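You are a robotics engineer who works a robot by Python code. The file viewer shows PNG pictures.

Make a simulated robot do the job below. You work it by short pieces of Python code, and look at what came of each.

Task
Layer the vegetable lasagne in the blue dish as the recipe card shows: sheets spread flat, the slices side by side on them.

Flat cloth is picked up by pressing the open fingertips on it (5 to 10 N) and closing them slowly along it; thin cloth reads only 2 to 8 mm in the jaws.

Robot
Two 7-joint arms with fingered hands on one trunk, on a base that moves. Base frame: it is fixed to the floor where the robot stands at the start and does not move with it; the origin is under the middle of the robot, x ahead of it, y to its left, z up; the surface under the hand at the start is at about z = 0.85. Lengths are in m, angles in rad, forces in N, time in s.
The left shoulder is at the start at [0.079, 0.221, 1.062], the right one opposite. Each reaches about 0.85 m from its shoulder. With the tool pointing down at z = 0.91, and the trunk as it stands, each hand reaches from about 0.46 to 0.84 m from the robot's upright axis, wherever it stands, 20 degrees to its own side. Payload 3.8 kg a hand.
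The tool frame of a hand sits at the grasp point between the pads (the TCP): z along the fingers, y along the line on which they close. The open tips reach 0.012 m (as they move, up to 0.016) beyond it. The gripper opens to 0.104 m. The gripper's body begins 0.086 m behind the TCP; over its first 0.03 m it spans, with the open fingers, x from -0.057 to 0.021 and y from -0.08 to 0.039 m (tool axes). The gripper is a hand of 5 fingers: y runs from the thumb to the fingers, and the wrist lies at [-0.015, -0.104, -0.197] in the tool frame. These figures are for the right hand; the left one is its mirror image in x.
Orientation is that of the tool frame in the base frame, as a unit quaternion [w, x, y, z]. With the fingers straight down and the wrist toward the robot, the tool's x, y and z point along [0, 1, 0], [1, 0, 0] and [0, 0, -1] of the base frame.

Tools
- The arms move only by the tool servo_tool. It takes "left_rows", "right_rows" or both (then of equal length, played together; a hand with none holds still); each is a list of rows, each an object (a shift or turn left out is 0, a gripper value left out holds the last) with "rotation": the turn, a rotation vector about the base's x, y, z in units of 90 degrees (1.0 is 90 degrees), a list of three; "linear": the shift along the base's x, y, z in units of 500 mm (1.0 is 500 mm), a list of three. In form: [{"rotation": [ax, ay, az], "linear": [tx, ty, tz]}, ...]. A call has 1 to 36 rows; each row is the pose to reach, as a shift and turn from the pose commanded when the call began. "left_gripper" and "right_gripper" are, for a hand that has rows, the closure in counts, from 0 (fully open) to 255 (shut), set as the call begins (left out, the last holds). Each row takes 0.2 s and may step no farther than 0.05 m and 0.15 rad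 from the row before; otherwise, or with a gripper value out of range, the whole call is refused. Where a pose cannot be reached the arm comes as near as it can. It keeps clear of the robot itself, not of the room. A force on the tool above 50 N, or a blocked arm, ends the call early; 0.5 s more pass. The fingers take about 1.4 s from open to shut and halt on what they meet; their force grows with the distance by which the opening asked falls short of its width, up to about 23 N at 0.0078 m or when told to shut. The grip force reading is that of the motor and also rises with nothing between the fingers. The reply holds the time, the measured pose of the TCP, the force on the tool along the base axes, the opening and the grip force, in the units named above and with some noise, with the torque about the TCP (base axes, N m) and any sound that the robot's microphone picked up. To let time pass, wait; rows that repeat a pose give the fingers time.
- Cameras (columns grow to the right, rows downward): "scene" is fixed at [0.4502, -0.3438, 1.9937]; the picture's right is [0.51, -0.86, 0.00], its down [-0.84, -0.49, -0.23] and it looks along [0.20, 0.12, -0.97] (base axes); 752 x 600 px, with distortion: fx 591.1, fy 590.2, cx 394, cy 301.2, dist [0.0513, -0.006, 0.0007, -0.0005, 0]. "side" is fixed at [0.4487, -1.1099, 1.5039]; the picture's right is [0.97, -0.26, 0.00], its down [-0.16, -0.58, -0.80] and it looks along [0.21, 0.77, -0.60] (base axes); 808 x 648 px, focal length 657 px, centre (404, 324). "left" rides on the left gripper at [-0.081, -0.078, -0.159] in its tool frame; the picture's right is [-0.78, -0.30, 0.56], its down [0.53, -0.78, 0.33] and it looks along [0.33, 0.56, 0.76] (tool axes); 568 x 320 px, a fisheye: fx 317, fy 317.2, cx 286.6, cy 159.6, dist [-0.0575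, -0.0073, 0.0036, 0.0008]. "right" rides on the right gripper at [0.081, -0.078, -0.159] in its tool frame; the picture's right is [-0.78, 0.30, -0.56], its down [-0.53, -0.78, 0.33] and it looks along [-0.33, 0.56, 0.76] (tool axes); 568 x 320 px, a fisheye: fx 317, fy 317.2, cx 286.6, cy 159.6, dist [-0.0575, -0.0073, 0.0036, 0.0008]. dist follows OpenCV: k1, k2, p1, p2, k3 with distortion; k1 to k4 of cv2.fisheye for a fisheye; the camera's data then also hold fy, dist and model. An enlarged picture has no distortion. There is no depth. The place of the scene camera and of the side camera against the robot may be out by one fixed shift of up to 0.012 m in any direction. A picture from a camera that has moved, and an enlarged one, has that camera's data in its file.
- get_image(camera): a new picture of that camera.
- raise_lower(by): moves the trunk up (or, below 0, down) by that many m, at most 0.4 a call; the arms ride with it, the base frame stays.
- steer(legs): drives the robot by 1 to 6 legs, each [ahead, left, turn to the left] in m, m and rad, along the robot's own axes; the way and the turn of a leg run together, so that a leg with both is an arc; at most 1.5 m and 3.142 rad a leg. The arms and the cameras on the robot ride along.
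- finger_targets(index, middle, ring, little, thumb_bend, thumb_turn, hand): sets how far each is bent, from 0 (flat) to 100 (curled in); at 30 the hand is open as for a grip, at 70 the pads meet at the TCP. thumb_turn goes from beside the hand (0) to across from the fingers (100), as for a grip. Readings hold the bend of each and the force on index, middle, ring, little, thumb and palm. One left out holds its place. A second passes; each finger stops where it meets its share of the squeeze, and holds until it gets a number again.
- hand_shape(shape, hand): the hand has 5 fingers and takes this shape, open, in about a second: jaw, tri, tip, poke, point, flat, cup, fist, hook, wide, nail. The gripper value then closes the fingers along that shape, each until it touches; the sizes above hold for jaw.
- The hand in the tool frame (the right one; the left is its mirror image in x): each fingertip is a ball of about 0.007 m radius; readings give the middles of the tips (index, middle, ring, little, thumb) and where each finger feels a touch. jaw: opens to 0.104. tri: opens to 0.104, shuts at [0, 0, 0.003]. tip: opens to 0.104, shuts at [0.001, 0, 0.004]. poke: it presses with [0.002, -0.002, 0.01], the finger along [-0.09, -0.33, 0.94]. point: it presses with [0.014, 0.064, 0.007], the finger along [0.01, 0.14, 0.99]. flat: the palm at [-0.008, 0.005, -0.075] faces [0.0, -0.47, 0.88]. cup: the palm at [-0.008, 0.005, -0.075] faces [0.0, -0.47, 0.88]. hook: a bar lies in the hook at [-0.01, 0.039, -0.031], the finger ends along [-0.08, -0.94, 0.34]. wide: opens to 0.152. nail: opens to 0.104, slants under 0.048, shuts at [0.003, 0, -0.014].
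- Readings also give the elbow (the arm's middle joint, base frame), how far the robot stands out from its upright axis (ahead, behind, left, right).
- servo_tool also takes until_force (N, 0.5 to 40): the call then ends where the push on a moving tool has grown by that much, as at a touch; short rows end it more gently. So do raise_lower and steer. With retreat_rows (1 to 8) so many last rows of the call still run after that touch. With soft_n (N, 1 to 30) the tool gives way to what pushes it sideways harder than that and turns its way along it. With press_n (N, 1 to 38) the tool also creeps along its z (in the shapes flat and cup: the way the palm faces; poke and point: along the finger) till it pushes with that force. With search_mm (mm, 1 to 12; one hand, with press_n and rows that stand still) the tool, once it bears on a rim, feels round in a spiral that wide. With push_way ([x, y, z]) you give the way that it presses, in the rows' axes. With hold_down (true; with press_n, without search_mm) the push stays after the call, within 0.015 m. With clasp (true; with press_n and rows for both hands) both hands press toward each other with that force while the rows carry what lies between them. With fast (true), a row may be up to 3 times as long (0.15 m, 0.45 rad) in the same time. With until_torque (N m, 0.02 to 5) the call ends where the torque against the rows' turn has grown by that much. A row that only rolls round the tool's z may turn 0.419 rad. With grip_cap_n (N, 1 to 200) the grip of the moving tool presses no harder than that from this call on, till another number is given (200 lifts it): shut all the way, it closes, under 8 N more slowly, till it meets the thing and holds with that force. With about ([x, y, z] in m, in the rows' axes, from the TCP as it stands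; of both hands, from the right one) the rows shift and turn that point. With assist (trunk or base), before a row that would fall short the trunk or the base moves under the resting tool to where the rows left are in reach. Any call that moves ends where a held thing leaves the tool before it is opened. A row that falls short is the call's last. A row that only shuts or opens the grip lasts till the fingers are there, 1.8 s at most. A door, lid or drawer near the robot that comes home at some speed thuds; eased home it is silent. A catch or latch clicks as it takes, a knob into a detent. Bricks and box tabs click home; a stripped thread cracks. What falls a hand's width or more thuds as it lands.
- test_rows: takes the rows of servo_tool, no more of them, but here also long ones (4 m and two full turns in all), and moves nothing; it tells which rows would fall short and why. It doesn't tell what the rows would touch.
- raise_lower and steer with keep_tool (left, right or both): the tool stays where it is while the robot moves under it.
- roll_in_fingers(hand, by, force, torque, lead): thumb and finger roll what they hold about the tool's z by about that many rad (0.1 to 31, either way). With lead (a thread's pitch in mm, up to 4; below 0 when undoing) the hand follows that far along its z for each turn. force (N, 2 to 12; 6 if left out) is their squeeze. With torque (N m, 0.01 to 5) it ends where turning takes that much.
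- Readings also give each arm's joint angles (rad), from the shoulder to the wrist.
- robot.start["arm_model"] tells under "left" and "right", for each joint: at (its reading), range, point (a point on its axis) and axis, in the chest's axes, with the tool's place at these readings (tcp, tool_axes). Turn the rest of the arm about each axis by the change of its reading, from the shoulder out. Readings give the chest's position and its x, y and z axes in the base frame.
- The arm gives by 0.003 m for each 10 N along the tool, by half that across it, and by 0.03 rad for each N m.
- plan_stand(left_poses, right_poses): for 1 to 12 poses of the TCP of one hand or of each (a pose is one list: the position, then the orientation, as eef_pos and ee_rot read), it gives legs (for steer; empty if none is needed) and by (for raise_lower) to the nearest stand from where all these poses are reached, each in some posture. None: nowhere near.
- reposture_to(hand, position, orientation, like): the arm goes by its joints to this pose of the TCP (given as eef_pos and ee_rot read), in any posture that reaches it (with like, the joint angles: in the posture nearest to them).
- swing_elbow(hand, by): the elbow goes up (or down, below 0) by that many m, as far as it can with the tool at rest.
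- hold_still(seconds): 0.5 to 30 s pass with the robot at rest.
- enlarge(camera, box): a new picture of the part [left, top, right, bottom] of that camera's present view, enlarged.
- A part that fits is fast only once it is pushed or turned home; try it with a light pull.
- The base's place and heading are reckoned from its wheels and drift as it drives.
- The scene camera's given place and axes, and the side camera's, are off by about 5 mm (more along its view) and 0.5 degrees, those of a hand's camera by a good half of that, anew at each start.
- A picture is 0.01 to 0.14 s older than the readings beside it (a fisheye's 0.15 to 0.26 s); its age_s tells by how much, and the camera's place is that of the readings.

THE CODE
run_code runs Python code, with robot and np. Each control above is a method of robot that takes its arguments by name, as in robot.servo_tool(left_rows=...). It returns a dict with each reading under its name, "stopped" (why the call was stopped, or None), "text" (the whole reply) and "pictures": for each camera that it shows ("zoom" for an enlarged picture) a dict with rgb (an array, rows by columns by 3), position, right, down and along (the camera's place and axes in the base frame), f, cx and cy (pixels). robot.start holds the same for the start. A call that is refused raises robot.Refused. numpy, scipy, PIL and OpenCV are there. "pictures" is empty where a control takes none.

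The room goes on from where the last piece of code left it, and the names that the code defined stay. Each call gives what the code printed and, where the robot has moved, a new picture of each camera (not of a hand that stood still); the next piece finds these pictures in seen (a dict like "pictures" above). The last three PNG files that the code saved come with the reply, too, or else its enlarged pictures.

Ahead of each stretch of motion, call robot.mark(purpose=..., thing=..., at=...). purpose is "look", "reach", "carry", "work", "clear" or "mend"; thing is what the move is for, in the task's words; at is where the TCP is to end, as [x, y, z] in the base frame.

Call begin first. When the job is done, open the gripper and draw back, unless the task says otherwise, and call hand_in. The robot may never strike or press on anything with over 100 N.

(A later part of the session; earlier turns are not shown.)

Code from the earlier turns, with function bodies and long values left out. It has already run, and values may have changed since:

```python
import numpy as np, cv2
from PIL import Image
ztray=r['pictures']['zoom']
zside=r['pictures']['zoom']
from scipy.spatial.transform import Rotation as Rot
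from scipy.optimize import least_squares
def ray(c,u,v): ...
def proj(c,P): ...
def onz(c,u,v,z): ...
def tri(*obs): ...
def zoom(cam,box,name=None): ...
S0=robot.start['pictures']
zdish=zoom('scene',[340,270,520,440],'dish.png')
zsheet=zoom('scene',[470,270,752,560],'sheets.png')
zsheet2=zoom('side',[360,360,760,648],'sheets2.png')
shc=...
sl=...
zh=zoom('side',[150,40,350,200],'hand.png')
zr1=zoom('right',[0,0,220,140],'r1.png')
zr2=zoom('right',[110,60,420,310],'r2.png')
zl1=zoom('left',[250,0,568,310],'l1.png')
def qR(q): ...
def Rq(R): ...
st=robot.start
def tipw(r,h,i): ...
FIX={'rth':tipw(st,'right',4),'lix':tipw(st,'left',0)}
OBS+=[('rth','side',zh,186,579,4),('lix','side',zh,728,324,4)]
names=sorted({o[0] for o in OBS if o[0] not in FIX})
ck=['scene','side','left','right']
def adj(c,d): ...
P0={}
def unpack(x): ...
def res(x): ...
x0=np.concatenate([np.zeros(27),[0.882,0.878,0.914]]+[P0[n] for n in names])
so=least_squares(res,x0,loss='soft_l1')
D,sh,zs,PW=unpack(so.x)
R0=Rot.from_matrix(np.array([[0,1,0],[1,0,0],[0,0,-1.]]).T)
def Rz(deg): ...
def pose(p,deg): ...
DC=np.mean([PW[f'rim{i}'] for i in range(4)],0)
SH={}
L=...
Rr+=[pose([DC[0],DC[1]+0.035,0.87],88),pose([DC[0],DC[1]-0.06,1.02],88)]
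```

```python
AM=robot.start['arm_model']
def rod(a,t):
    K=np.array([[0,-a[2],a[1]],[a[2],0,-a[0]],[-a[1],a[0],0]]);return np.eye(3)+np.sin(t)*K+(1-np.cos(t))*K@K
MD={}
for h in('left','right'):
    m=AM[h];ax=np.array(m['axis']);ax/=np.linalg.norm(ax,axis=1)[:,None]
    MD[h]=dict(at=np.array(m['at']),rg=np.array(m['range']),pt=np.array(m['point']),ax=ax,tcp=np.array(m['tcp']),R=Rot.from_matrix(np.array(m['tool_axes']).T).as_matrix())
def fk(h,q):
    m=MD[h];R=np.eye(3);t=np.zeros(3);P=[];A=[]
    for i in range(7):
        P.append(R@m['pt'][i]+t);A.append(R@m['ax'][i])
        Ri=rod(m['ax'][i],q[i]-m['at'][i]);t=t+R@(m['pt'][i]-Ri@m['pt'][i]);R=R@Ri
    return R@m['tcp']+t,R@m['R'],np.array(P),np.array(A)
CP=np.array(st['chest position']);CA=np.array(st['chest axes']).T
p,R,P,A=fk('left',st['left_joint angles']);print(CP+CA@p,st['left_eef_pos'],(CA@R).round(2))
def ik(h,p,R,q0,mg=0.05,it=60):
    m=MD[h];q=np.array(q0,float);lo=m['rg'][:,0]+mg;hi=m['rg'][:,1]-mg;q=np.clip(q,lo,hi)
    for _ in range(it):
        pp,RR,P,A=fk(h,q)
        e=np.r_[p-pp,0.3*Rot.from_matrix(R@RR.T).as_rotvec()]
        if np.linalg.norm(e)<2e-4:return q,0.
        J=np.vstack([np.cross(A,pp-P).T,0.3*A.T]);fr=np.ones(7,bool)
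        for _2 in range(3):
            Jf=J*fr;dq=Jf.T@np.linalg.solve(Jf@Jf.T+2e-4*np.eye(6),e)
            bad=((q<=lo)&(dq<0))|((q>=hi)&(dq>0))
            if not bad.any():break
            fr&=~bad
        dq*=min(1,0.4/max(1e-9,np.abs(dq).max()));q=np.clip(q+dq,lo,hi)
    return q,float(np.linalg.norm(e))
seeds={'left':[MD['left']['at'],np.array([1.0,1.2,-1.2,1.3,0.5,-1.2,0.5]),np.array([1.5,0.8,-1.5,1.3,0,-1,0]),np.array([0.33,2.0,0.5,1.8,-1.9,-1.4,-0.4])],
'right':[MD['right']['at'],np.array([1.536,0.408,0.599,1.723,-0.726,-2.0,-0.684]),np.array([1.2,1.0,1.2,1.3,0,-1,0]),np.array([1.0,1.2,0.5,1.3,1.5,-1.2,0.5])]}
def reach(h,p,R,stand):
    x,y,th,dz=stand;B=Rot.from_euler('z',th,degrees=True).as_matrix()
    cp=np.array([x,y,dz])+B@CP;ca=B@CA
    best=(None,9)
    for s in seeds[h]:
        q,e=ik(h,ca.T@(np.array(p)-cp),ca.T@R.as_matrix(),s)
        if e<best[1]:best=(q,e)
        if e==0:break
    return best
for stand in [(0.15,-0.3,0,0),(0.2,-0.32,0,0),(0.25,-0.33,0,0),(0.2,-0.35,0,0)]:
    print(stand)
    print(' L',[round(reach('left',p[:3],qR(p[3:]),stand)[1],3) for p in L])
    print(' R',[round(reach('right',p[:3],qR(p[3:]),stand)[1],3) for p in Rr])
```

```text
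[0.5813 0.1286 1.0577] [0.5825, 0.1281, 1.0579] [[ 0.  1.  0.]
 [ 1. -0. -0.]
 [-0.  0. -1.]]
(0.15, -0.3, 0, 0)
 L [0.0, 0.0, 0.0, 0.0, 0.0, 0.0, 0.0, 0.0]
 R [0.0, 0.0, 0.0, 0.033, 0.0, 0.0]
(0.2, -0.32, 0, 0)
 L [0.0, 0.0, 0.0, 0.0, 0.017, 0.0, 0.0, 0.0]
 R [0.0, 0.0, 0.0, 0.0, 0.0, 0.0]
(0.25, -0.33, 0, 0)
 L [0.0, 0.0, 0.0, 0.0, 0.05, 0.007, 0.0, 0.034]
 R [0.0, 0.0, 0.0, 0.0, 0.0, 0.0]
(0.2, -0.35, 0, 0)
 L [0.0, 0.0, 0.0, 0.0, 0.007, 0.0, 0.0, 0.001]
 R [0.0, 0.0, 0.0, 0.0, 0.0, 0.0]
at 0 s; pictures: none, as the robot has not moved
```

```python
def wristd(h,p,R,stand):
    x,y,th,dz=stand;B=Rot.from_euler('z',th,degrees=True).as_matrix()
    s=np.array([x,y,dz])+B@(CP+CA@MD[h]['pt'][1])
    w=np.array(p)+R.apply([0.015 if h=='left' else -0.015,-0.104,-0.197])
    return np.linalg.norm(w-s)
for h in MD:
    for q4 in (0.035,0.3,0.5,2.2,2.4,2.51):
        q=MD[h]['at'].copy();q[3]=q4;_,_,P,_=fk(h,q);print(q4,np.linalg.norm(P[5]-P[1]).round(3),end='; ')
    print()
RP={k:(SH[k][0]+0.035*np.array([np.cos(np.radians(SH[k][1])),np.sin(np.radians(SH[k][1])),0])+[0,0,.01],SH[k][1]) for k in SH}
for stand in [(0.17,-0.34,0,0),(0.19,-0.35,0,0),(0.17,-0.38,0,0),(0.19,-0.38,0,0),(0.17,-0.40,0,0),(0.18,-0.38,5,0)]:
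    print(stand)
    for psi in(-49,-35,41):
        print(' L',psi,{k:round(float(wristd('left',PW[k],Rz(psi),stand)),2) for k in sl})
    print(' Ldish',[[round(float(wristd('left',[DC[0]+a,DC[1]+b,0.88],Rz(psi),stand)),2) for a,b in((.03,-.04),(-.03,.04))] for psi in(-30,-49,-70,-90)])
    print(' R',{k:round(float(wristd('right',RP[k][0],Rz(RP[k][1]),stand)),3) for k in RP},wristd('right',[DC[0],DC[1]+0.035,0.87],Rz(88),stand).round(3),wristd('right',[DC[0],DC[1]-0.06,1.0],Rz(88),stand).round(3))
```

```text
0.035 0.621; 0.3 0.622; 0.5 0.615; 2.2 0.336; 2.4 0.282; 2.51 0.251; 
0.035 0.621; 0.3 0.622; 0.5 0.615; 2.2 0.335; 2.4 0.282; 2.51 0.251; 
(0.17, -0.34, 0, 0)
 L -49 {'T1': 0.65, 'M1': 0.6, 'M2': 0.53, 'M3': 0.48, 'C1': 0.6, 'A1': 0.54, 'A2': 0.48, 'T2': 0.42, 'C2': 0.56, 'A3': 0.49, 'C3': 0.42, 'T3': 0.36, 'C4': 0.53, 'A4': 0.46, 'M4': 0.39, 'T4': 0.31}
 L -35 {'T1': 0.63, 'M1': 0.57, 'M2': 0.51, 'M3': 0.46, 'C1': 0.57, 'A1': 0.51, 'A2': 0.45, 'T2': 0.39, 'C2': 0.54, 'A3': 0.46, 'C3': 0.39, 'T3': 0.33, 'C4': 0.51, 'A4': 0.43, 'M4': 0.36, 'T4': 0.29}
 L 41 {'T1': 0.56, 'M1': 0.49, 'M2': 0.42, 'M3': 0.35, 'C1': 0.52, 'A1': 0.45, 'A2': 0.38, 'T2': 0.3, 'C2': 0.5, 'A3': 0.42, 'C3': 0.34, 'T3': 0.26, 'C4': 0.49, 'A4': 0.41, 'M4': 0.33, 'T4': 0.25}
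 Ldish [[0.37, 0.28], [0.38, 0.3], [0.41, 0.33], [0.44, 0.37]]
 R {'A': 0.429, 'B': 0.574, 'C': 0.486, 'D': 0.623} 0.424 0.418
(0.19, -0.35, 0, 0)
 L -49 {'T1': 0.64, 'M1': 0.59, 'M2': 0.53, 'M3': 0.48, 'C1': 0.59, 'A1': 0.52, 'A2': 0.47, 'T2': 0.41, 'C2': 0.55, 'A3': 0.47, 'C3': 0.41, 'T3': 0.35, 'C4': 0.52, 'A4': 0.44, 'M4': 0.37, 'T4': 0.3}
 L -35 {'T1': 0.62, 'M1': 0.56, 'M2': 0.5, 'M3': 0.45, 'C1': 0.56, 'A1': 0.5, 'A2': 0.44, 'T2': 0.38, 'C2': 0.52, 'A3': 0.45, 'C3': 0.38, 'T3': 0.32, 'C4': 0.49, 'A4': 0.42, 'M4': 0.35, 'T4': 0.27}
 L 41 {'T1': 0.54, 'M1': 0.48, 'M2': 0.41, 'M3': 0.35, 'C1': 0.5, 'A1': 0.43, 'A2': 0.36, 'T2': 0.29, 'C2': 0.48, 'A3': 0.4, 'C3': 0.32, 'T3': 0.24, 'C4': 0.47, 'A4': 0.39, 'M4': 0.31, 'T4': 0.23}
 Ldish [[0.35, 0.26], [0.36, 0.28], [0.39, 0.31], [0.42, 0.35]]
 R {'A': 0.408, 'B': 0.552, 'C': 0.463, 'D': 0.6} 0.41 0.402
(0.17, -0.38, 0, 0)
 L -49 {'T1': 0.68, 'M1': 0.62, 'M2': 0.56, 'M3': 0.51, 'C1': 0.62, 'A1': 0.56, 'A2': 0.5, 'T2': 0.45, 'C2': 0.58, 'A3': 0.51, 'C3': 0.44, 'T3': 0.38, 'C4': 0.54, 'A4': 0.47, 'M4': 0.4, 'T4': 0.33}
 L -35 {'T1': 0.65, 'M1': 0.6, 'M2': 0.54, 'M3': 0.49, 'C1': 0.59, 'A1': 0.53, 'A2': 0.48, 'T2': 0.42, 'C2': 0.55, 'A3': 0.48, 'C3': 0.41, 'T3': 0.36, 'C4': 0.52, 'A4': 0.45, 'M4': 0.38, 'T4': 0.31}
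 L 41 {'T1': 0.57, 'M1': 0.51, 'M2': 0.44, 'M3': 0.38, 'C1': 0.53, 'A1': 0.46, 'A2': 0.39, 'T2': 0.32, 'C2': 0.5, 'A3': 0.42, 'C3': 0.35, 'T3': 0.27, 'C4': 0.49, 'A4': 0.41, 'M4': 0.33, 'T4': 0.25}
 Ldish [[0.35, 0.27], [0.37, 0.29], [0.4, 0.33], [0.43, 0.36]]
 R {'A': 0.424, 'B': 0.569, 'C': 0.465, 'D': 0.606} 0.441 0.427
(0.19, -0.38, 0, 0)
 L -49 {'T1': 0.66, 'M1': 0.61, 'M2': 0.55, 'M3': 0.5, 'C1': 0.6, 'A1': 0.54, 'A2': 0.49, 'T2': 0.43, 'C2': 0.56, 'A3': 0.49, 'C3': 0.42, 'T3': 0.37, 'C4': 0.53, 'A4': 0.45, 'M4': 0.38, 'T4': 0.31}
 L -35 {'T1': 0.63, 'M1': 0.58, 'M2': 0.52, 'M3': 0.48, 'C1': 0.58, 'A1': 0.52, 'A2': 0.46, 'T2': 0.41, 'C2': 0.53, 'A3': 0.46, 'C3': 0.4, 'T3': 0.34, 'C4': 0.5, 'A4': 0.43, 'M4': 0.36, 'T4': 0.29}
 L 41 {'T1': 0.56, 'M1': 0.5, 'M2': 0.42, 'M3': 0.37, 'C1': 0.51, 'A1': 0.44, 'A2': 0.38, 'T2': 0.31, 'C2': 0.48, 'A3': 0.41, 'C3': 0.33, 'T3': 0.26, 'C4': 0.47, 'A4': 0.39, 'M4': 0.31, 'T4': 0.23}
 Ldish [[0.34, 0.25], [0.35, 0.27], [0.38, 0.31], [0.41, 0.34]]
 R {'A': 0.404, 'B': 0.549, 'C': 0.447, 'D': 0.587} 0.424 0.409
(0.17, -0.4, 0, 0)
 L -49 {'T1': 0.69, 'M1': 0.64, 'M2': 0.58, 'M3': 0.53, 'C1': 0.63, 'A1': 0.57, 'A2': 0.52, 'T2': 0.46, 'C2': 0.59, 'A3': 0.52, 'C3': 0.45, 'T3': 0.4, 'C4': 0.55, 'A4': 0.48, 'M4': 0.41, 'T4': 0.34}
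 L -35 {'T1': 0.66, 'M1': 0.61, 'M2': 0.55, 'M3': 0.51, 'C1': 0.6, 'A1': 0.54, 'A2': 0.49, 'T2': 0.44, 'C2': 0.56, 'A3': 0.49, 'C3': 0.43, 'T3': 0.37, 'C4': 0.53, 'A4': 0.45, 'M4': 0.39, 'T4': 0.32}
 L 41 {'T1': 0.58, 'M1': 0.52, 'M2': 0.45, 'M3': 0.4, 'C1': 0.54, 'A1': 0.47, 'A2': 0.4, 'T2': 0.34, 'C2': 0.51, 'A3': 0.43, 'C3': 0.35, 'T3': 0.28, 'C4': 0.49, 'A4': 0.41, 'M4': 0.34, 'T4': 0.26}
 Ldish [[0.35, 0.27], [0.36, 0.29], [0.39, 0.33], [0.43, 0.36]]
 R {'A': 0.422, 'B': 0.567, 'C': 0.455, 'D': 0.598} 0.451 0.433
(0.18, -0.38, 5, 0)
 L -49 {'T1': 0.68, 'M1': 0.63, 'M2': 0.56, 'M3': 0.52, 'C1': 0.62, 'A1': 0.56, 'A2': 0.51, 'T2': 0.45, 'C2': 0.58, 'A3': 0.51, 'C3': 0.45, 'T3': 0.39, 'C4': 0.55, 'A4': 0.48, 'M4': 0.41, 'T4': 0.34}
 L -35 {'T1': 0.65, 'M1': 0.6, 'M2': 0.54, 'M3': 0.49, 'C1': 0.6, 'A1': 0.54, 'A2': 0.48, 'T2': 0.42, 'C2': 0.56, 'A3': 0.49, 'C3': 0.42, 'T3': 0.36, 'C4': 0.53, 'A4': 0.45, 'M4': 0.38, 'T4': 0.31}
 L 41 {'T1': 0.58, 'M1': 0.52, 'M2': 0.44, 'M3': 0.38, 'C1': 0.54, 'A1': 0.47, 'A2': 0.4, 'T2': 0.33, 'C2': 0.51, 'A3': 0.43, 'C3': 0.36, 'T3': 0.28, 'C4': 0.5, 'A4': 0.42, 'M4': 0.34, 'T4': 0.26}
 Ldish [[0.36, 0.28], [0.38, 0.3], [0.41, 0.34], [0.44, 0.37]]
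 R {'A': 0.396, 'B': 0.541, 'C': 0.444, 'D': 0.582} 0.412 0.399
at 0 s; pictures: none, as the robot has not moved
```

```python
def A_(c,k): return adj(c,D[k])
cd=A_(zdish,'scene');cs=A_(zside,'side');cr=A_(zr2,'right')
print('sauce z',tri((cd,295,115),(cs,457,372),(cr,175,135)),tri((cd,578,289),(cr,303,227)),tri((cd,150,337),(cs,231,401)))
zf=0.859
for p in [(300,114),(440,199),(572,279),(578,296),(520,398),(452,511),(156,347),(260,414),(150,328),(220,220),(287,118)]: print('sauce',p,onz(cd,*p,zf))
print('rim outer')
for p in [(310,68),(460,158),(610,250),(620,286),(545,418),(472,537),(122,346),(250,428),(116,318),(198,194),(277,72)]: print(p,onz(cd,*p,0.9035))
print('rim inner')
for p in [(455,167),(536,412),(255,421),(206,199)]: print(p,onz(cd,*p,0.9035))
zb=zoom('side',[0,250,330,648],'base.png')
```

```text
sauce z (array([ 0.7028, -0.2346,  0.8576]), [0.0011, 0.0008, 0.0003]) (array([ 0.6942, -0.417 ,  0.8617]), [0.0007, 0.0007]) (array([ 0.555 , -0.2287,  0.8576]), [0.0003, 0.0003])
sauce (300, 114) [ 0.7033 -0.2367  0.859 ]
sauce (440, 199) [ 0.7007 -0.3273  0.859 ]
sauce (572, 279) [ 0.6984 -0.4112  0.859 ]
sauce (578, 296) [ 0.6918 -0.4184  0.859 ]
sauce (520, 398) [ 0.6272 -0.4177  0.859 ]
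sauce (452, 511) [ 0.5564 -0.4152  0.859 ]
sauce (156, 347) [ 0.5516 -0.2344  0.859 ]
sauce (260, 414) [ 0.5489 -0.3012  0.859 ]
sauce (150, 328) [ 0.5588 -0.2263  0.859 ]
sauce (220, 220) [ 0.6293 -0.2288  0.859 ]
sauce (287, 118) [ 0.6977 -0.2316  0.859 ]
rim outer
(310, 68) [ 0.7183 -0.233   0.9035]
(460, 158) [ 0.7159 -0.3265  0.9035]
(610, 250) [ 0.7125 -0.4186  0.9035]
(620, 286) [ 0.6983 -0.4321  0.9035]
(545, 418) [ 0.618  -0.431   0.9035]
(472, 537) [ 0.5462 -0.4277  0.9035]
(122, 346) [ 0.5393 -0.2234  0.9035]
(250, 428) [ 0.5365 -0.3023  0.9035]
(116, 318) [ 0.5502 -0.2131  0.9035]
(198, 194) [ 0.6286 -0.2163  0.9035]
(277, 72) [ 0.7074 -0.2188  0.9035]
rim inner
(455, 167) [ 0.7103 -0.3266  0.9035]
(536, 412) [ 0.6184 -0.4256  0.9035]
(255, 421) [ 0.5409 -0.3027  0.9035]
(206, 199) [ 0.6284 -0.2213  0.9035]
at 0 s; pictures: base.png
```

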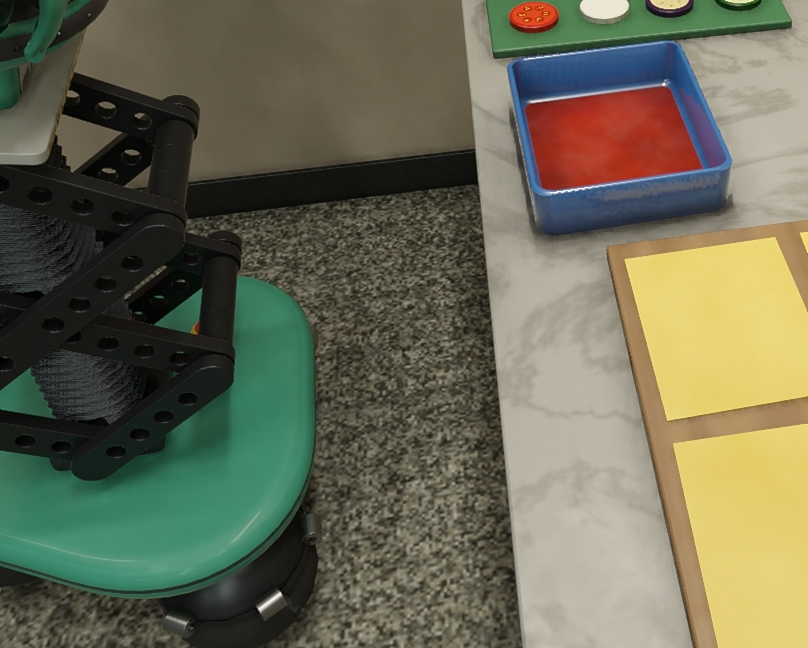

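```python
def show(r,h=None):
    for k in r:
        if k in('text','pictures'):continue
        if h is None or k.startswith(h) or k in('stopped','time_s'):print(k,r[k],end=' | ')
    print()
robot.mark(purpose='reach',thing='the pasta sheets and the blue dish',at=[0.653,-0.708,1.162])
r=robot.steer(legs=[[0.19,-0.37,0.0]]);last=r
print(r['text'])
```

```text
time_s: 3.0
left_eef_pos: [0.7679, -0.2443, 1.0573]
left_ee_rot: [0.0, 0.708, 0.706, 0.0]
left_wrist_force: [-0.3, -0.2, -0.1]
left_wrist_torque: [-0.01, -0.02, -0.02]
left_grip_width: 0.1039
left_grasp_force: 0.0
left_shape: jaw
left_bend: [30.0, 30.0, 30.0, 30.0, 30.0, 97.0]
left_finger forces: [0.0, 0.0, 0.1, 0.1, 0.0, 0.0]
left_fingertips: [[-0.0054, 0.0586, 0.0033], [0.011, 0.0596, 0.0042], [0.0282, 0.0595, 0.0001], [0.0433, 0.0564, -0.0197], [-0.0001, -0.0598, 0.0013]]
left_joint angles: [1.536, 0.408, -0.599, 1.723, 0.726, -2.009, 0.682]
left_elbow: [0.5385, -0.0519, 1.0088]
right_eef_pos: [0.6467, -0.7103, 1.1623]
right_ee_rot: [-0.002, 0.708, 0.706, -0.001]
right_wrist_force: [0.6, -0.3, -0.5]
right_wrist_torque: [0.03, -0.01, 0.01]
right_grip_width: 0.1033
right_grasp_force: 0.1
right_shape: jaw
right_bend: [30.0, 30.0, 30.0, 30.0, 30.0, 97.0]
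right_finger forces: [0.1, 0.1, 0.0, 0.1, 0.1, 0.0]
right_fingertips: [[0.0065, 0.0582, 0.0025], [-0.0107, 0.0586, 0.0042], [-0.0275, 0.059, 0.0003], [-0.043, 0.0564, -0.0186], [-0.0005, -0.0586, 0.0024]]
right_joint angles: [0.328, 2.035, 0.548, 1.817, 1.936, -1.419, 0.466]
right_elbow: [0.2752, -0.8486, 1.2095]
trunk travel left (down, up): [-0.15, 0.306]
robot x, y, heading: [0.1865, -0.3701, -0.003]
stands out: [0.659, 0.384, 0.397, 0.552]
chest position: [0.2266, -0.3716, 1.0721]
chest axes: [[0.9699, -0.0028, -0.2434], [0.0031, 1.0, 0.0006], [0.2434, -0.0014, 0.9699]]
at 3 s; pictures: scene, right, left, side
```

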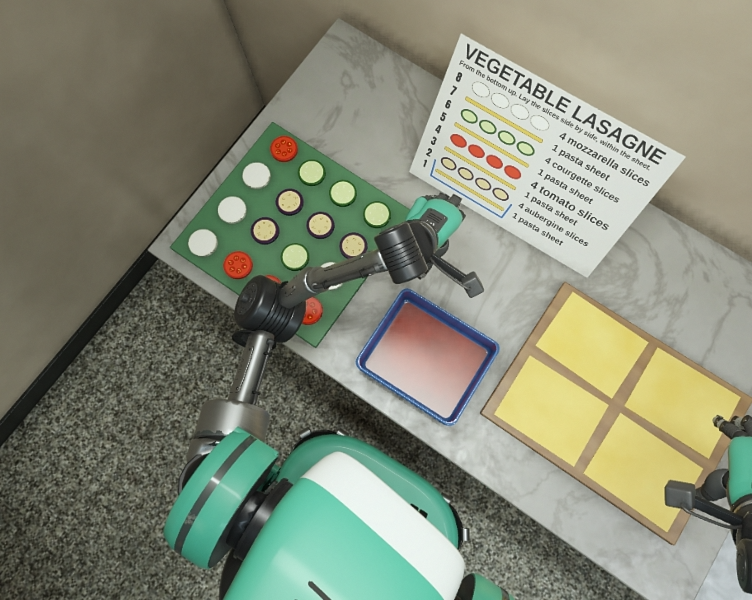

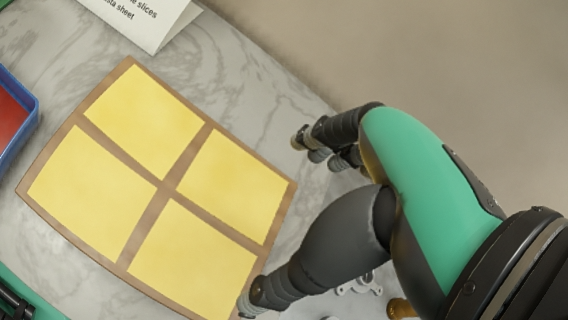

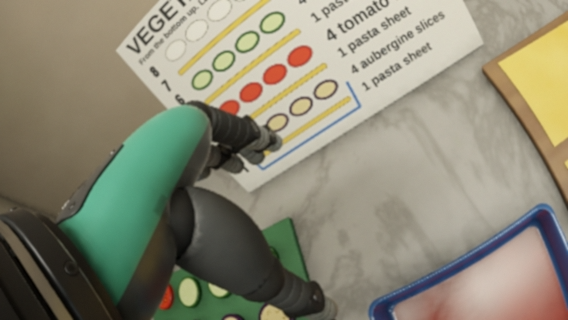

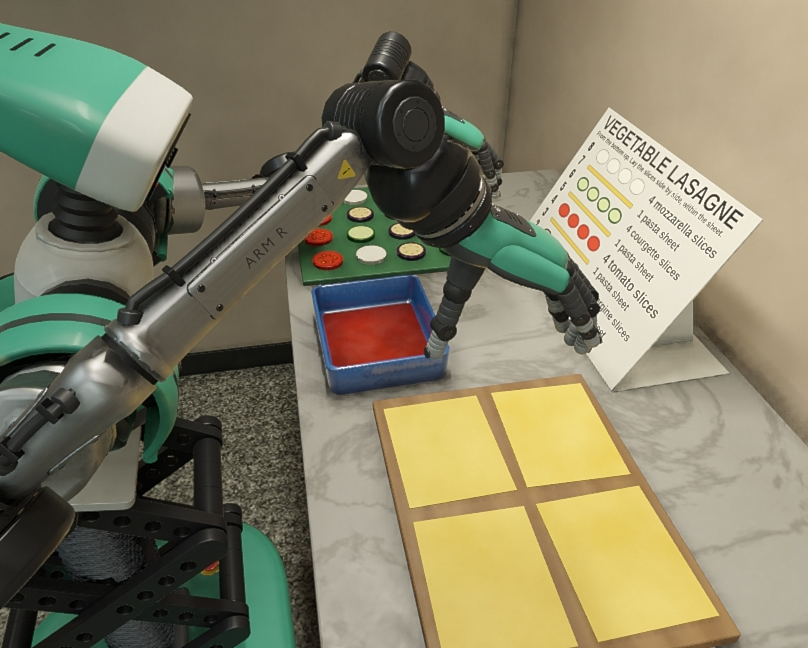

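```python
def camR(c): return np.array([c['right'],c['down'],c['along']]).T
DL={k:np.r_[camR(S0[k]).T@D[k][:3],camR(S0[k]).T@D[k][3:]] for k in ck}   # errors in each camera's own axes
def C_(c,k):
    M=camR(c);return adj(c,np.r_[M@DL[k][:3],M@DL[k][3:]])
def overlay(c,k,pts,name,sc=1):
    im=np.ascontiguousarray(c['rgb'].copy())
    if sc!=1: im=cv2.resize(im,None,fx=sc,fy=sc,interpolation=cv2.INTER_CUBIC)
    for uv in proj(C_(c,k),pts):
        if np.all(np.abs(uv)<5000): cv2.drawMarker(im,tuple(int(round((a+0.5)*sc-0.5)) for a in uv),(255,0,255),cv2.MARKER_CROSS,9,1)
    Image.fromarray(im).save(name)
zr3=zoom('right',[10,30,310,320]);zl2=zoom('left',[230,10,568,320]);zh3=zoom('side',[410,250,620,380])
pts=[PW[n] for n in names]
overlay(zr3,'right',pts,'a.png',2);overlay(zl2,'left',pts,'b.png',2)
overlay(zh3,'side',[tipw(last,'right',i) for i in range(5)],'c.png')
```

```text
at 3 s; pictures: a.png, b.png, c.png
```

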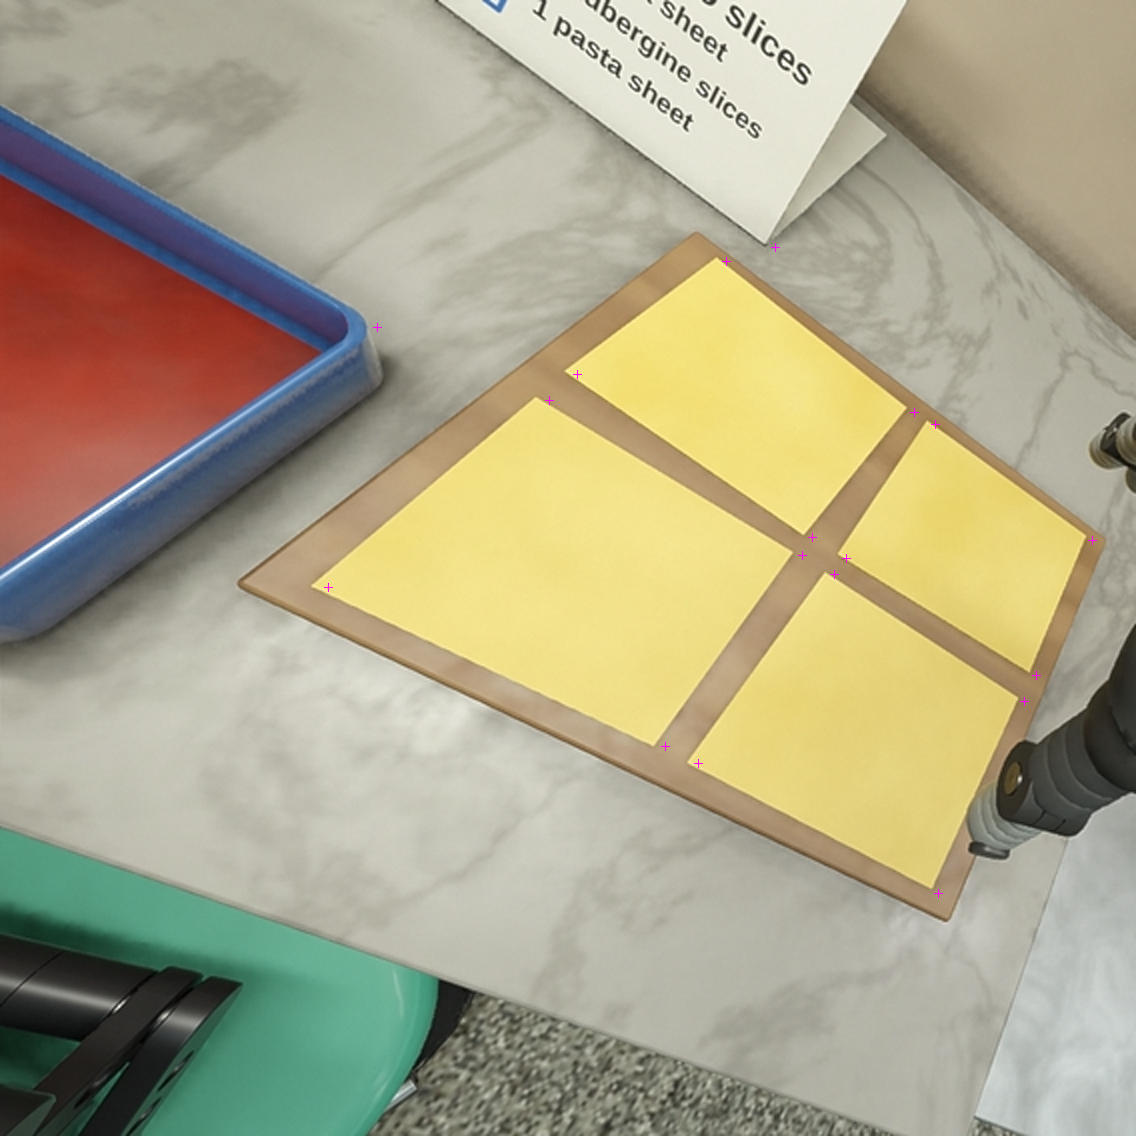

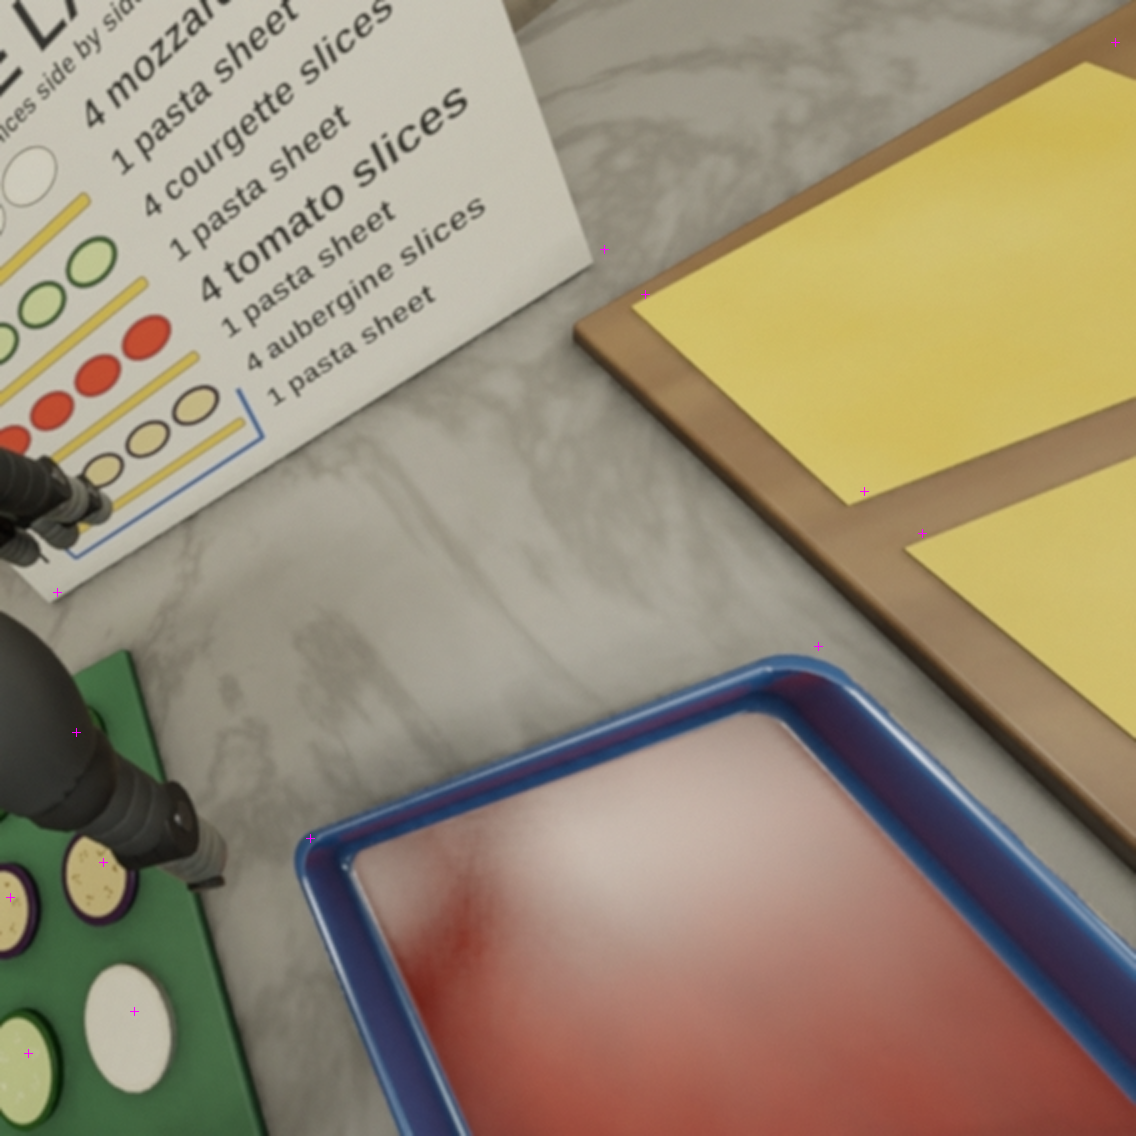

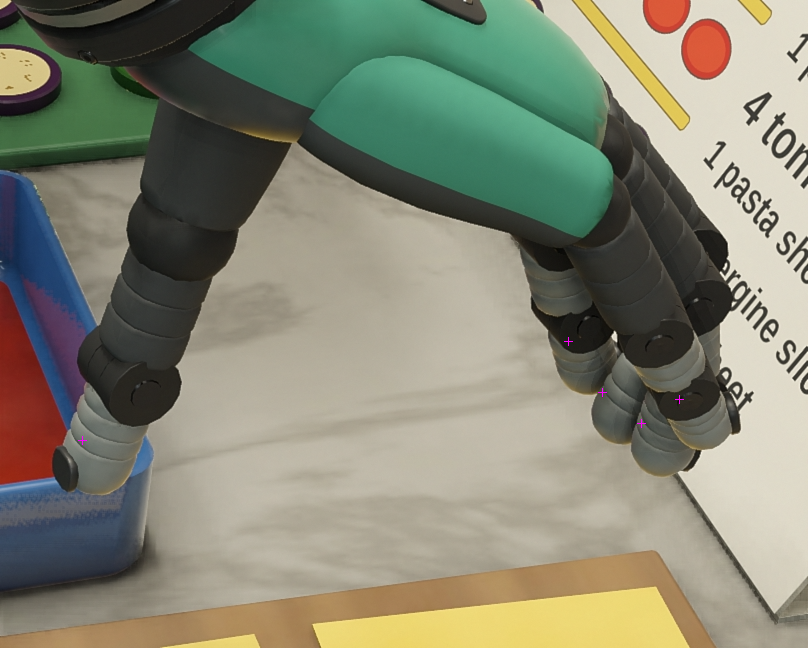

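```python
h2=lambda p:((p[0]+0.5)/2-0.5,(p[1]+0.5)/2-0.5)
OB2=[]
for n,p in dict(sB0=(716,257),sB1=(564,371),sB2=(803,535),sB3=(907,408),sA0=(536,397),sA1=(311,585),sA2=(654,746),sA3=(793,551),sD0=(927,421),sD1=(837,553),sD2=(1029,673),sD3=(1084,537),sC0=(825,572),sC1=(687,763),sC2=(932,888),sC3=(1018,699),cbr=(765,244)).items(): OB2.append((n,'right',zr3,*h2(p),0.8))
for n,p in dict(cbr=(593,263),cbl=(52,600),sB0=(631,306),sB1=(848,505),sA0=(905,548),sB3=(1086,62),M4=(127,1027),C3=(22,1068),A4=(97,877)).items(): OB2.append((n,'left',zl2,*h2(p),1.2))
TIP2=[(tipw(last,'right',i),'side',zh3,*p,4) for i,p in enumerate([(586,362),(621,412),(662,445),(702,419),(100,461)])]
PIV=np.array([0.19,-0.37,0])
def w2o(P,t): return Rot.from_euler('z',t[2]).apply(np.array(P)-PIV)+PIV+[t[0],t[1],0]
def o2w(P,t): return Rot.from_euler('z',-t[2]).apply(np.array(P)-PIV-[t[0],t[1],0])+PIV
def adjl(c,k,Dk):
    M=camR(c)@camR(S0[k]).T;return adj(c,np.r_[M@Dk[:3],M@Dk[3:]])
def res2(x):
    t=x[-3:];r=list(res(x[:-3]));D,sh,zs,P=unpack(x[:-3])
    r+=list(t/[0.01,0.01,0.02])
    for n,k,c,u,v,s in OB2: r+=list((proj(adjl(c,k,D[k]),w2o(P[n],t))[0]-[u,v])/s)
    for p,k,c,u,v,s in TIP2: r+=list((proj(adj(c,D[k]),o2w(p,t))[0]-[u,v])/s)
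    return np.array(r)
so2=least_squares(res2,np.r_[so.x,0,0,0],loss='soft_l1')
PWold=PW;D,sh,zs,PW=unpack(so2.x[:-3]);T=so2.x[-3:]
print(so2.cost,len(so2.fun),T,zs,D)
print(so2.fun[-2*(len(OB2)+5):].round(1))
DL={k:np.r_[camR(S0[k]).T@D[k][:3],camR(S0[k]).T@D[k][3:]] for k in ck}
def C_(c,k):
    M=camR(c);c=adj(c,np.r_[M@DL[k][:3],M@DL[k][3:]])
    if k in('scene','side'):
        c=dict(c);c['position']=w2o(c['position'],T)
        for a in('right','down','along'):c[a]=Rot.from_euler('z',T[2]).apply(c[a])
    return c
PO={n:w2o(PW[n],T) for n in names}
for n in names:print(n,PO[n])
cd=C_(zdish,'scene')
e=[onz(cd,*p,zs[2]-0.001) for p in [(460,158),(545,418),(250,428),(198,194),(310,68),(610,250)]];print(e)
```

```text
24.23646658303648 374 [-0.0024  0.0025  0.0054] [0.8742 0.8698 0.9057] {'scene': array([ 0.0057, -0.0032, -0.0079,  0.0029, -0.0065, -0.0023]), 'side': array([ 0.0069, -0.0014, -0.0041, -0.0026, -0.0013,  0.0021]), 'left': array([ 0.0023,  0.0006, -0.0003, -0.0026,  0.0001, -0.0039]), 'right': array([-0.0015,  0.0017,  0.0005, -0.0026,  0.0023,  0.0019])}
[-0.5 -0.1 -0.2 -0.2 -0.3 -0.2 -0.5 -0.1 -0.2 -0.  -0.2  0.3 -0.  -0.3
 -0.1  0.6 -0.1 -0.3  0.1  1.   0.1 -0.4  1.  -0.6  0.  -0.1  0.3 -0.6
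 -0.2  1.1 -0.  -0.3 -0.3 -0.3 -0.3 -0.5 -0.2  0.7  0.2  0.3  0.  -0.1
  0.  -0.2  0.7 -0.1  0.2 -0.5 -0.1  0.1 -0.1 -1.   0.3 -0.5  0.2 -0.1
 -0.  -0.2 -0.3  0.3 -0.8 -0.5]
A1 [0.7552 0.0793 0.8742]
A2 [0.6784 0.0887 0.8742]
A3 [ 0.7448 -0.0001  0.8742]
A4 [ 0.7406 -0.0797  0.8742]
C1 [0.8315 0.0752 0.8742]
C2 [ 0.8257 -0.0028  0.8742]
C3 [0.6631 0.0074 0.8742]
C4 [ 0.8222 -0.0853  0.8742]
M1 [0.7688 0.1682 0.8742]
M2 [0.6819 0.1683 0.8742]
M3 [0.5946 0.1786 0.8742]
M4 [ 0.6656 -0.0744  0.8743]
T1 [0.8473 0.1528 0.8743]
T2 [0.5917 0.0942 0.8742]
T3 [0.5811 0.0164 0.8742]
T4 [ 0.5849 -0.0738  0.8742]
cbl [ 0.9408 -0.0923  0.8584]
cbr [ 0.924  -0.5082  0.8573]
ctl [ 1.0904 -0.0966  1.1171]
ctr [ 1.0708 -0.5149  1.1176]
rim0 [ 0.708  -0.2187  0.9057]
rim1 [ 0.543  -0.2127  0.9057]
rim2 [ 0.5359 -0.4147  0.9057]
rim3 [ 0.7028 -0.4191  0.9057]
sA0 [ 0.726  -0.4823  0.8699]
sA1 [ 0.5951 -0.4759  0.8699]
sA2 [ 0.5873 -0.643   0.8698]
sA3 [ 0.7182 -0.6491  0.8699]
sB0 [ 0.879  -0.495   0.8698]
sB1 [ 0.7484 -0.4823  0.8699]
sB2 [ 0.7316 -0.6483  0.8698]
sB3 [ 0.8619 -0.6619  0.8698]
sC0 [ 0.7168 -0.6733  0.8699]
sC1 [ 0.586  -0.6626  0.8698]
sC2 [ 0.5714 -0.8296  0.8698]
sC3 [ 0.7021 -0.8401  0.8698]
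sD0 [ 0.8628 -0.6804  0.8698]
sD1 [ 0.7312 -0.6743  0.8699]
sD2 [ 0.7236 -0.8414  0.8699]
sD3 [ 0.8541 -0.8473  0.8699]
[array([ 0.7125, -0.3202,  0.9047]), array([ 0.6155, -0.425 ,  0.9047]), array([ 0.5335, -0.297 ,  0.9047]), array([ 0.6249, -0.2108,  0.9047]), array([ 0.7144, -0.2269,  0.9047]), array([ 0.7096, -0.4121,  0.9047])]
at 3 s; pictures: none, as the robot has not moved
```

```python
DC=np.array([0.6226,-0.3178,0.]);DA=88.3
def U(a): return np.array([np.cos(np.radians(a)),np.sin(np.radians(a)),0.])
Z=np.array([0,0,1.])
for k in 'ABCD':
    c=np.array([PO[f's{k}{i}'] for i in range(4)]);m=c.mean(0);u=(c[0]+c[1]-c[2]-c[3])/2
    SH[k]=(m,np.degrees(np.arctan2(u[1],u[0])),np.linalg.norm(u));print(k,SH[k])
def cur(h): return np.array(last[h+'_eef_pos']),qR(last[h+'_ee_rot'])
def curve(h,wps,rad=0.04,start=None):
    p0,Rs=start or cur(h);Ps=[p0]+[np.array(w[0],float) for w in wps];RR=[Rs]+[w[1] for w in wps]
    V=[np.r_[p,0.33*(R*Rs.inv()).as_rotvec()] for p,R in zip(Ps,RR)]
    out=[V[0]]
    for i in range(1,len(V)-1):
        a,b=V[i-1]-V[i],V[i+1]-V[i];la,lb=np.linalg.norm(a),np.linalg.norm(b)
        ra=min(rad,la*(0.5 if i>1 else 0.8));rb=min(rad,lb*(0.5 if i<len(V)-2 else 0.8))
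        A0=V[i]+a/la*ra;B0=V[i]+b/lb*rb
        for t in np.linspace(0,1,12):out.append((1-t)**2*A0+2*t*(1-t)*V[i]+t*t*B0)
    out.append(V[-1]);out=np.array(out)
    d=np.diff(out,axis=0);s=np.r_[0,np.cumsum(np.maximum(np.linalg.norm(d[:,:3],axis=1),np.linalg.norm(d[:,3:],axis=1))+1e-9)]
    return out-np.r_[p0,0,0,0],s
def prof(n,ramp=2.5):
    w=np.array([min(1,(i+0.7)/ramp,(n-i-0.3)/ramp) for i in range(n)]);return np.cumsum(w)/w.sum()
def nrows(s,v):
    n=1
    while np.diff(np.r_[0,prof(n)]).max()*s[-1]>v:n+=1
    return n
def torows(out,s,n):
    rows=[]
    for f in prof(n):
        x=np.array([np.interp(f*s[-1],s,out[:,j]) for j in range(6)])
        rows.append({'linear':[float(a) for a in x[:3]/0.5],'rotation':[float(a) for a in x[3:]/0.33/(np.pi/2)]})
    return rows
def plan(left=None,right=None,v=0.042,rad=0.04,hold=0):
    cv={h:curve(h,w,rad) for h,w in(('left',left),('right',right)) if w}
    n=max(nrows(s,v) for o,s in cv.values());kw={}
    for h,(o,s) in cv.items():
        rw=torows(o,s,n);kw[h+'_rows']=rw+[rw[-1]]*hold
    return kw
def brief(r,h):
    p,R=np.array(r[h+'_eef_pos']),qR(r[h+'_ee_rot']);e=(R*R0.inv()).as_euler('xyz',degrees=True)
    print(h,'t',r['time_s'],'stop',r['stopped'],'pos',p,'rpy',e.round(1),'F',r[h+'_wrist_force'],'w',r[h+'_grip_width'],'gf',r[h+'_grasp_force'],'ff',r[h+'_finger forces'],'elbow',r[h+'_elbow'])
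def servo(**kw):
    global last
    r=robot.servo_tool(**kw);last=r
    for h in('left','right'):
        if h+'_rows' in kw:brief(r,h)
    return r
def go(left=None,right=None,v=0.042,rad=0.04,hold=0,**kw): return servo(**plan(left,right,v,rad,hold),**kw)
def test(left=None,right=None,v=0.042,rad=0.04): print(robot.test_rows(**plan(left,right,v,rad))['text'])
m,a,l=SH['A'];pA=m+U(a)*(l/2-0.015-0.037)
kw=plan(left=[(PO['A4']+Z*0.10,Rz(-49))],right=[(pA+Z*0.09,Rz(a)),(pA+Z*0.035,Rz(a))]);print(len(kw['left_rows']))
print(robot.test_rows(**kw)['text'])
test(right=[(pA+Z*0.09,Rz(a)),(pA+Z*0.01,Rz(a)),(pA+Z*0.16,Rz(a)),(DC+Z*1.0-U(DA)*0.07,Rz(DA)),(DC+Z*0.868+U(DA)*0.03,Rz(DA))])
```

```text
A (array([ 0.6566, -0.5626,  0.8698]), np.float64(87.3120086748974), np.float64(0.16715757865741762))
B (array([ 0.8052, -0.5719,  0.8698]), np.float64(84.19495647598455), np.float64(0.1673043800240356))
C (array([ 0.6441, -0.7514,  0.8698]), np.float64(84.99125254473837), np.float64(0.16747719070342837))
D (array([ 0.7929, -0.7609,  0.8699]), np.float64(87.23034018347802), np.float64(0.16716414858342543))
16
every row is in reach
left fingertips at the last pose, as now bent (base frame): [[0.775, -0.126, 0.972], [0.788, -0.116, 0.971], [0.802, -0.106, 0.975], [0.811, -0.094, 0.994], [0.702, -0.034, 0.973]]
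right fingertips at the last pose, as now bent (base frame): [[0.655, -0.473, 0.902], [0.672, -0.472, 0.901], [0.689, -0.473, 0.905], [0.704, -0.476, 0.924], [0.656, -0.59, 0.903]]
right hand would fall short: row 25, 26 (row 25: joint 1, 2 at its end (1 is at the shoulder); short by 0.028 m and 0.0 rad; another posture of the arm reaches the last pose; with assist the robot looks for a place from which the rows are in reach)
right fingertips at the last pose, as now bent (base frame): [[0.62, -0.229, 0.865], [0.637, -0.229, 0.864], [0.654, -0.229, 0.868], [0.668, -0.232, 0.887], [0.622, -0.347, 0.866]]
at 3 s; pictures: scene, side
```

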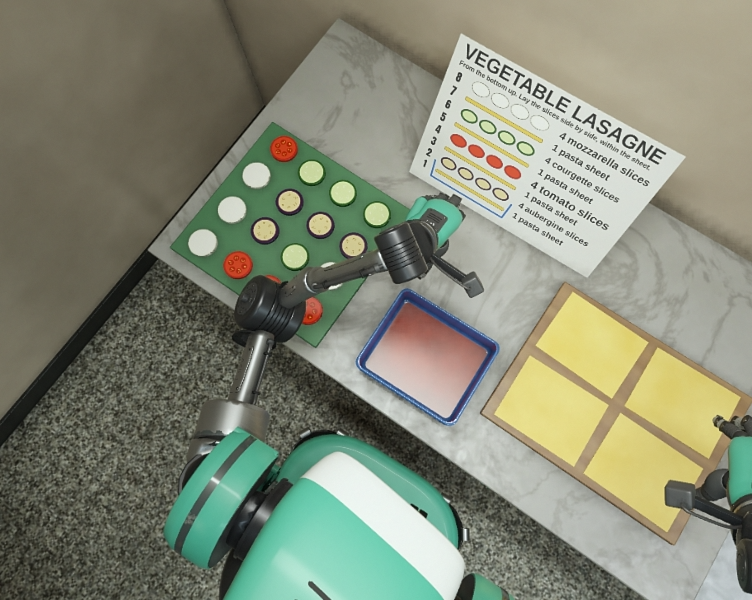

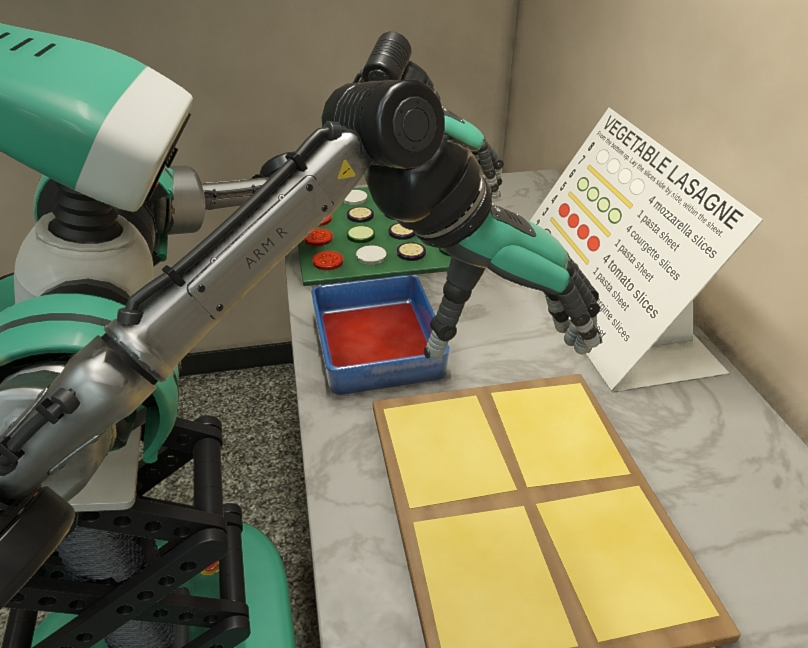

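```python
def chest(): return np.array(last['chest position']),np.array(last['chest axes']).T
def sols(h,p,R,n=60,seed=0):
    cp,ca=chest();rng=np.random.default_rng(seed);m=MD[h];out=[]
    for _ in range(n):
        q0=rng.uniform(m['rg'][:,0],m['rg'][:,1]);q0[3]=1.5
        q,e=ik(h,ca.T@(np.array(p)-cp),ca.T@R.as_matrix(),q0,mg=0.02)
        if e==0:
            el=cp+ca@fk(h,q)[2][3];out.append((q,el,np.minimum(q-m['rg'][:,0],m['rg'][:,1]-q).min()))
    return sorted(out,key=lambda o:o[1][2])
for nm,p,R in [('A',pA+Z*0.035,Rz(87)),('dish',DC+Z*0.868+U(DA)*0.03,Rz(DA))]:
    print(nm)
    for q,el,mg in sols('right',p,R,70):
        if el[2]>0.95:print(q.round(2),el.round(2),round(mg,2))
```

```text
A
[ 1.15  0.92 -0.64  1.91 -1.4   1.54  2.46] [ 0.43 -0.82  0.96] 0.47
[ 1.22  0.97 -0.73  1.91 -1.36  1.49  2.45] [ 0.43 -0.82  0.98] 0.52
[ 1.28  1.   -0.81  1.91  1.82 -1.45 -0.7 ] [ 0.42 -0.83  0.99] 0.56
[ 1.33  1.03 -0.87  1.91  1.85 -1.42 -0.71] [ 0.42 -0.83  1.  ] 0.59
[ 1.55  1.09 -1.14  1.91 -1.19  1.31  2.39] [ 0.42 -0.84  1.03] 0.6
[ 1.57  1.1  -1.17  1.91 -1.18  1.3   2.39] [ 0.42 -0.84  1.04] 0.6
[ 1.83  1.13 -1.47  1.91  2.06 -1.2  -0.8 ] [ 0.42 -0.84  1.07] 0.6
[ 2.08  1.12 -1.76  1.91  2.16 -1.12 -0.85] [ 0.41 -0.84  1.1 ] 0.6
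[-0.97  2.03  1.28  1.91 -0.94  1.09  2.26] [ 0.41 -0.84  1.11] 0.18
[-0.9   2.04  1.19  1.91  2.24 -1.06 -0.9 ] [ 0.41 -0.84  1.12] 0.25
[-0.9   2.04  1.18  1.91  2.24 -1.06 -0.9 ] [ 0.41 -0.84  1.12] 0.26
[-0.89  2.04  1.18  1.91  2.24 -1.06 -0.9 ] [ 0.41 -0.84  1.12] 0.26
[-0.73  2.08  0.98  1.91 -0.8   1.    2.18] [ 0.41 -0.84  1.14] 0.42
[-0.69  2.1   0.93  1.91 -0.77  0.99  2.16] [ 0.41 -0.83  1.15] 0.46
[ 2.53  1.02 -2.3   1.91 -0.72  0.96  2.12] [ 0.41 -0.83  1.16] 0.26
[-0.6   2.13  0.82  1.91 -0.7   0.95  2.11] [ 0.41 -0.83  1.16] 0.43
[-0.59  2.14  0.8   1.91 -0.69  0.94  2.1 ] [ 0.41 -0.83  1.17] 0.42
[-0.58  2.14  0.79  1.91 -0.68  0.94  2.1 ] [ 0.41 -0.83  1.17] 0.42
[ 2.56  1.   -2.35  1.91 -0.68  0.94  2.1 ] [ 0.41 -0.83  1.17] 0.22
[-0.51  2.19  0.7   1.91 -0.61  0.91  2.05] [ 0.41 -0.82  1.18] 0.38
[ 2.63  0.95 -2.44  1.91 -0.61  0.91  2.05] [ 0.41 -0.82  1.18] 0.12
[ 2.64  0.95 -2.46  1.91  2.55 -0.9  -1.1 ] [ 0.41 -0.82  1.18] 0.11
[-0.49  2.2   0.67  1.91  2.56 -0.9  -1.11] [ 0.41 -0.82  1.19] 0.3
[-0.47  2.22  0.65  1.91 -0.56  0.89  2.01] [ 0.41 -0.82  1.19] 0.35
[ 2.7   0.9  -2.54  1.91 -0.51  0.88  1.98] [ 0.41 -0.81  1.2 ] 0.03
[-0.33  2.37  0.43  1.91  2.84 -0.82 -1.32] [ 0.41 -0.79  1.23] 0.02
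[-0.29  2.45  0.35  1.91 -0.16  0.81  1.71] [ 0.41 -0.77  1.25] 0.11
dish
[ 1.54  0.46 -1.27  1.85  1.51 -1.17 -0.22] [ 0.53 -0.7   0.99] 0.66
[ 1.6   0.47 -1.33  1.85 -1.59  1.12  2.92] [ 0.53 -0.7   1.01] 0.08
[ 1.64  0.48 -1.38  1.85 -1.56  1.09  2.92] [ 0.53 -0.7   1.02] 0.08
[ 2.02  0.48 -1.78  1.85 -1.25  0.78  2.86] [ 0.53 -0.7   1.11] 0.14
[ 2.19  0.43 -1.96  1.85  2.08 -0.65 -0.37] [ 0.53 -0.69  1.15] 0.61
[ 2.28  0.39 -2.05  1.85  2.21 -0.58 -0.45] [ 0.52 -0.68  1.18] 0.51
[ 2.47  0.27 -2.26  1.85  2.64 -0.46 -0.74] [ 0.5  -0.65  1.22] 0.22
[ 2.49  0.25 -2.28  1.85 -0.43  0.44  2.34] [ 0.5  -0.65  1.23] 0.28
[ 2.66  0.09 -2.46  1.85  0.2   0.42  1.85] [ 0.48 -0.6   1.26] 0.11
[ 2.68  0.06 -2.49  1.85 -2.84 -0.43 -1.37] [ 0.47 -0.59  1.27] 0.03
[ 2.69  0.04 -2.5   1.85 -2.79 -0.43 -1.41] [ 0.47 -0.59  1.27] 0.07
[ 2.72 -0.   -2.54  1.85  0.49  0.45  1.62] [ 0.46 -0.58  1.28] 0.03
at 3 s; pictures: none, as the robot has not moved
```

```python
cp,ca=chest();m,a,l=SH['A']
ph=pA+Z*0.11
qg,e=ik('right',ca.T@(ph-cp),ca.T@Rz(a).as_matrix(),[1.83,1.13,-1.47,1.91,2.06,-1.2,-0.8]);print(qg,e)
q0=np.array(last['right_joint angles'])
for t in np.linspace(0,1,9):
    p,R,P,_=fk('right',q0+(qg-q0)*t);print(round(t,2),cp+ca@p,'elbow',cp+ca@P[3],'zaxis',(ca@R)[:,2].round(2))
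```

```text
[ 1.9475  1.0858 -1.3978  1.848   2.1418 -1.3454 -0.733 ] 0.0
0.0 [ 0.6475 -0.7114  1.1623] elbow [ 0.2769 -0.8471  1.2085] zaxis [-0.  0. -1.]
0.12 [ 0.6367 -0.7485  1.134 ] elbow [ 0.2605 -0.8646  1.1732] zaxis [-0.02  0.07 -1.  ]
0.25 [ 0.6333 -0.7612  1.0994] elbow [ 0.258  -0.8769  1.1358] zaxis [-0.04  0.13 -0.99]
0.38 [ 0.638  -0.7501  1.0651] elbow [ 0.2693 -0.8837  1.1011] zaxis [-0.06  0.19 -0.98]
0.5 [ 0.6478 -0.719   1.0366] elbow [ 0.2923 -0.8847  1.0737] zaxis [-0.08  0.22 -0.97]
0.62 [ 0.6576 -0.6737  1.0159] elbow [ 0.3237 -0.8801  1.0574] zaxis [-0.09  0.21 -0.97]
0.75 [ 0.6633 -0.6218  1.0019] elbow [ 0.3592 -0.8704  1.0543] zaxis [-0.08  0.17 -0.98]
0.88 [ 0.663  -0.5716  0.991 ] elbow [ 0.394  -0.8561  1.065 ] zaxis [-0.05  0.1  -0.99]
1.0 [ 0.658  -0.531   0.9798] elbow [ 0.4236 -0.838   1.0885] zaxis [ 0. -0. -1.]
at 3 s; pictures: none, as the robot has not moved
```

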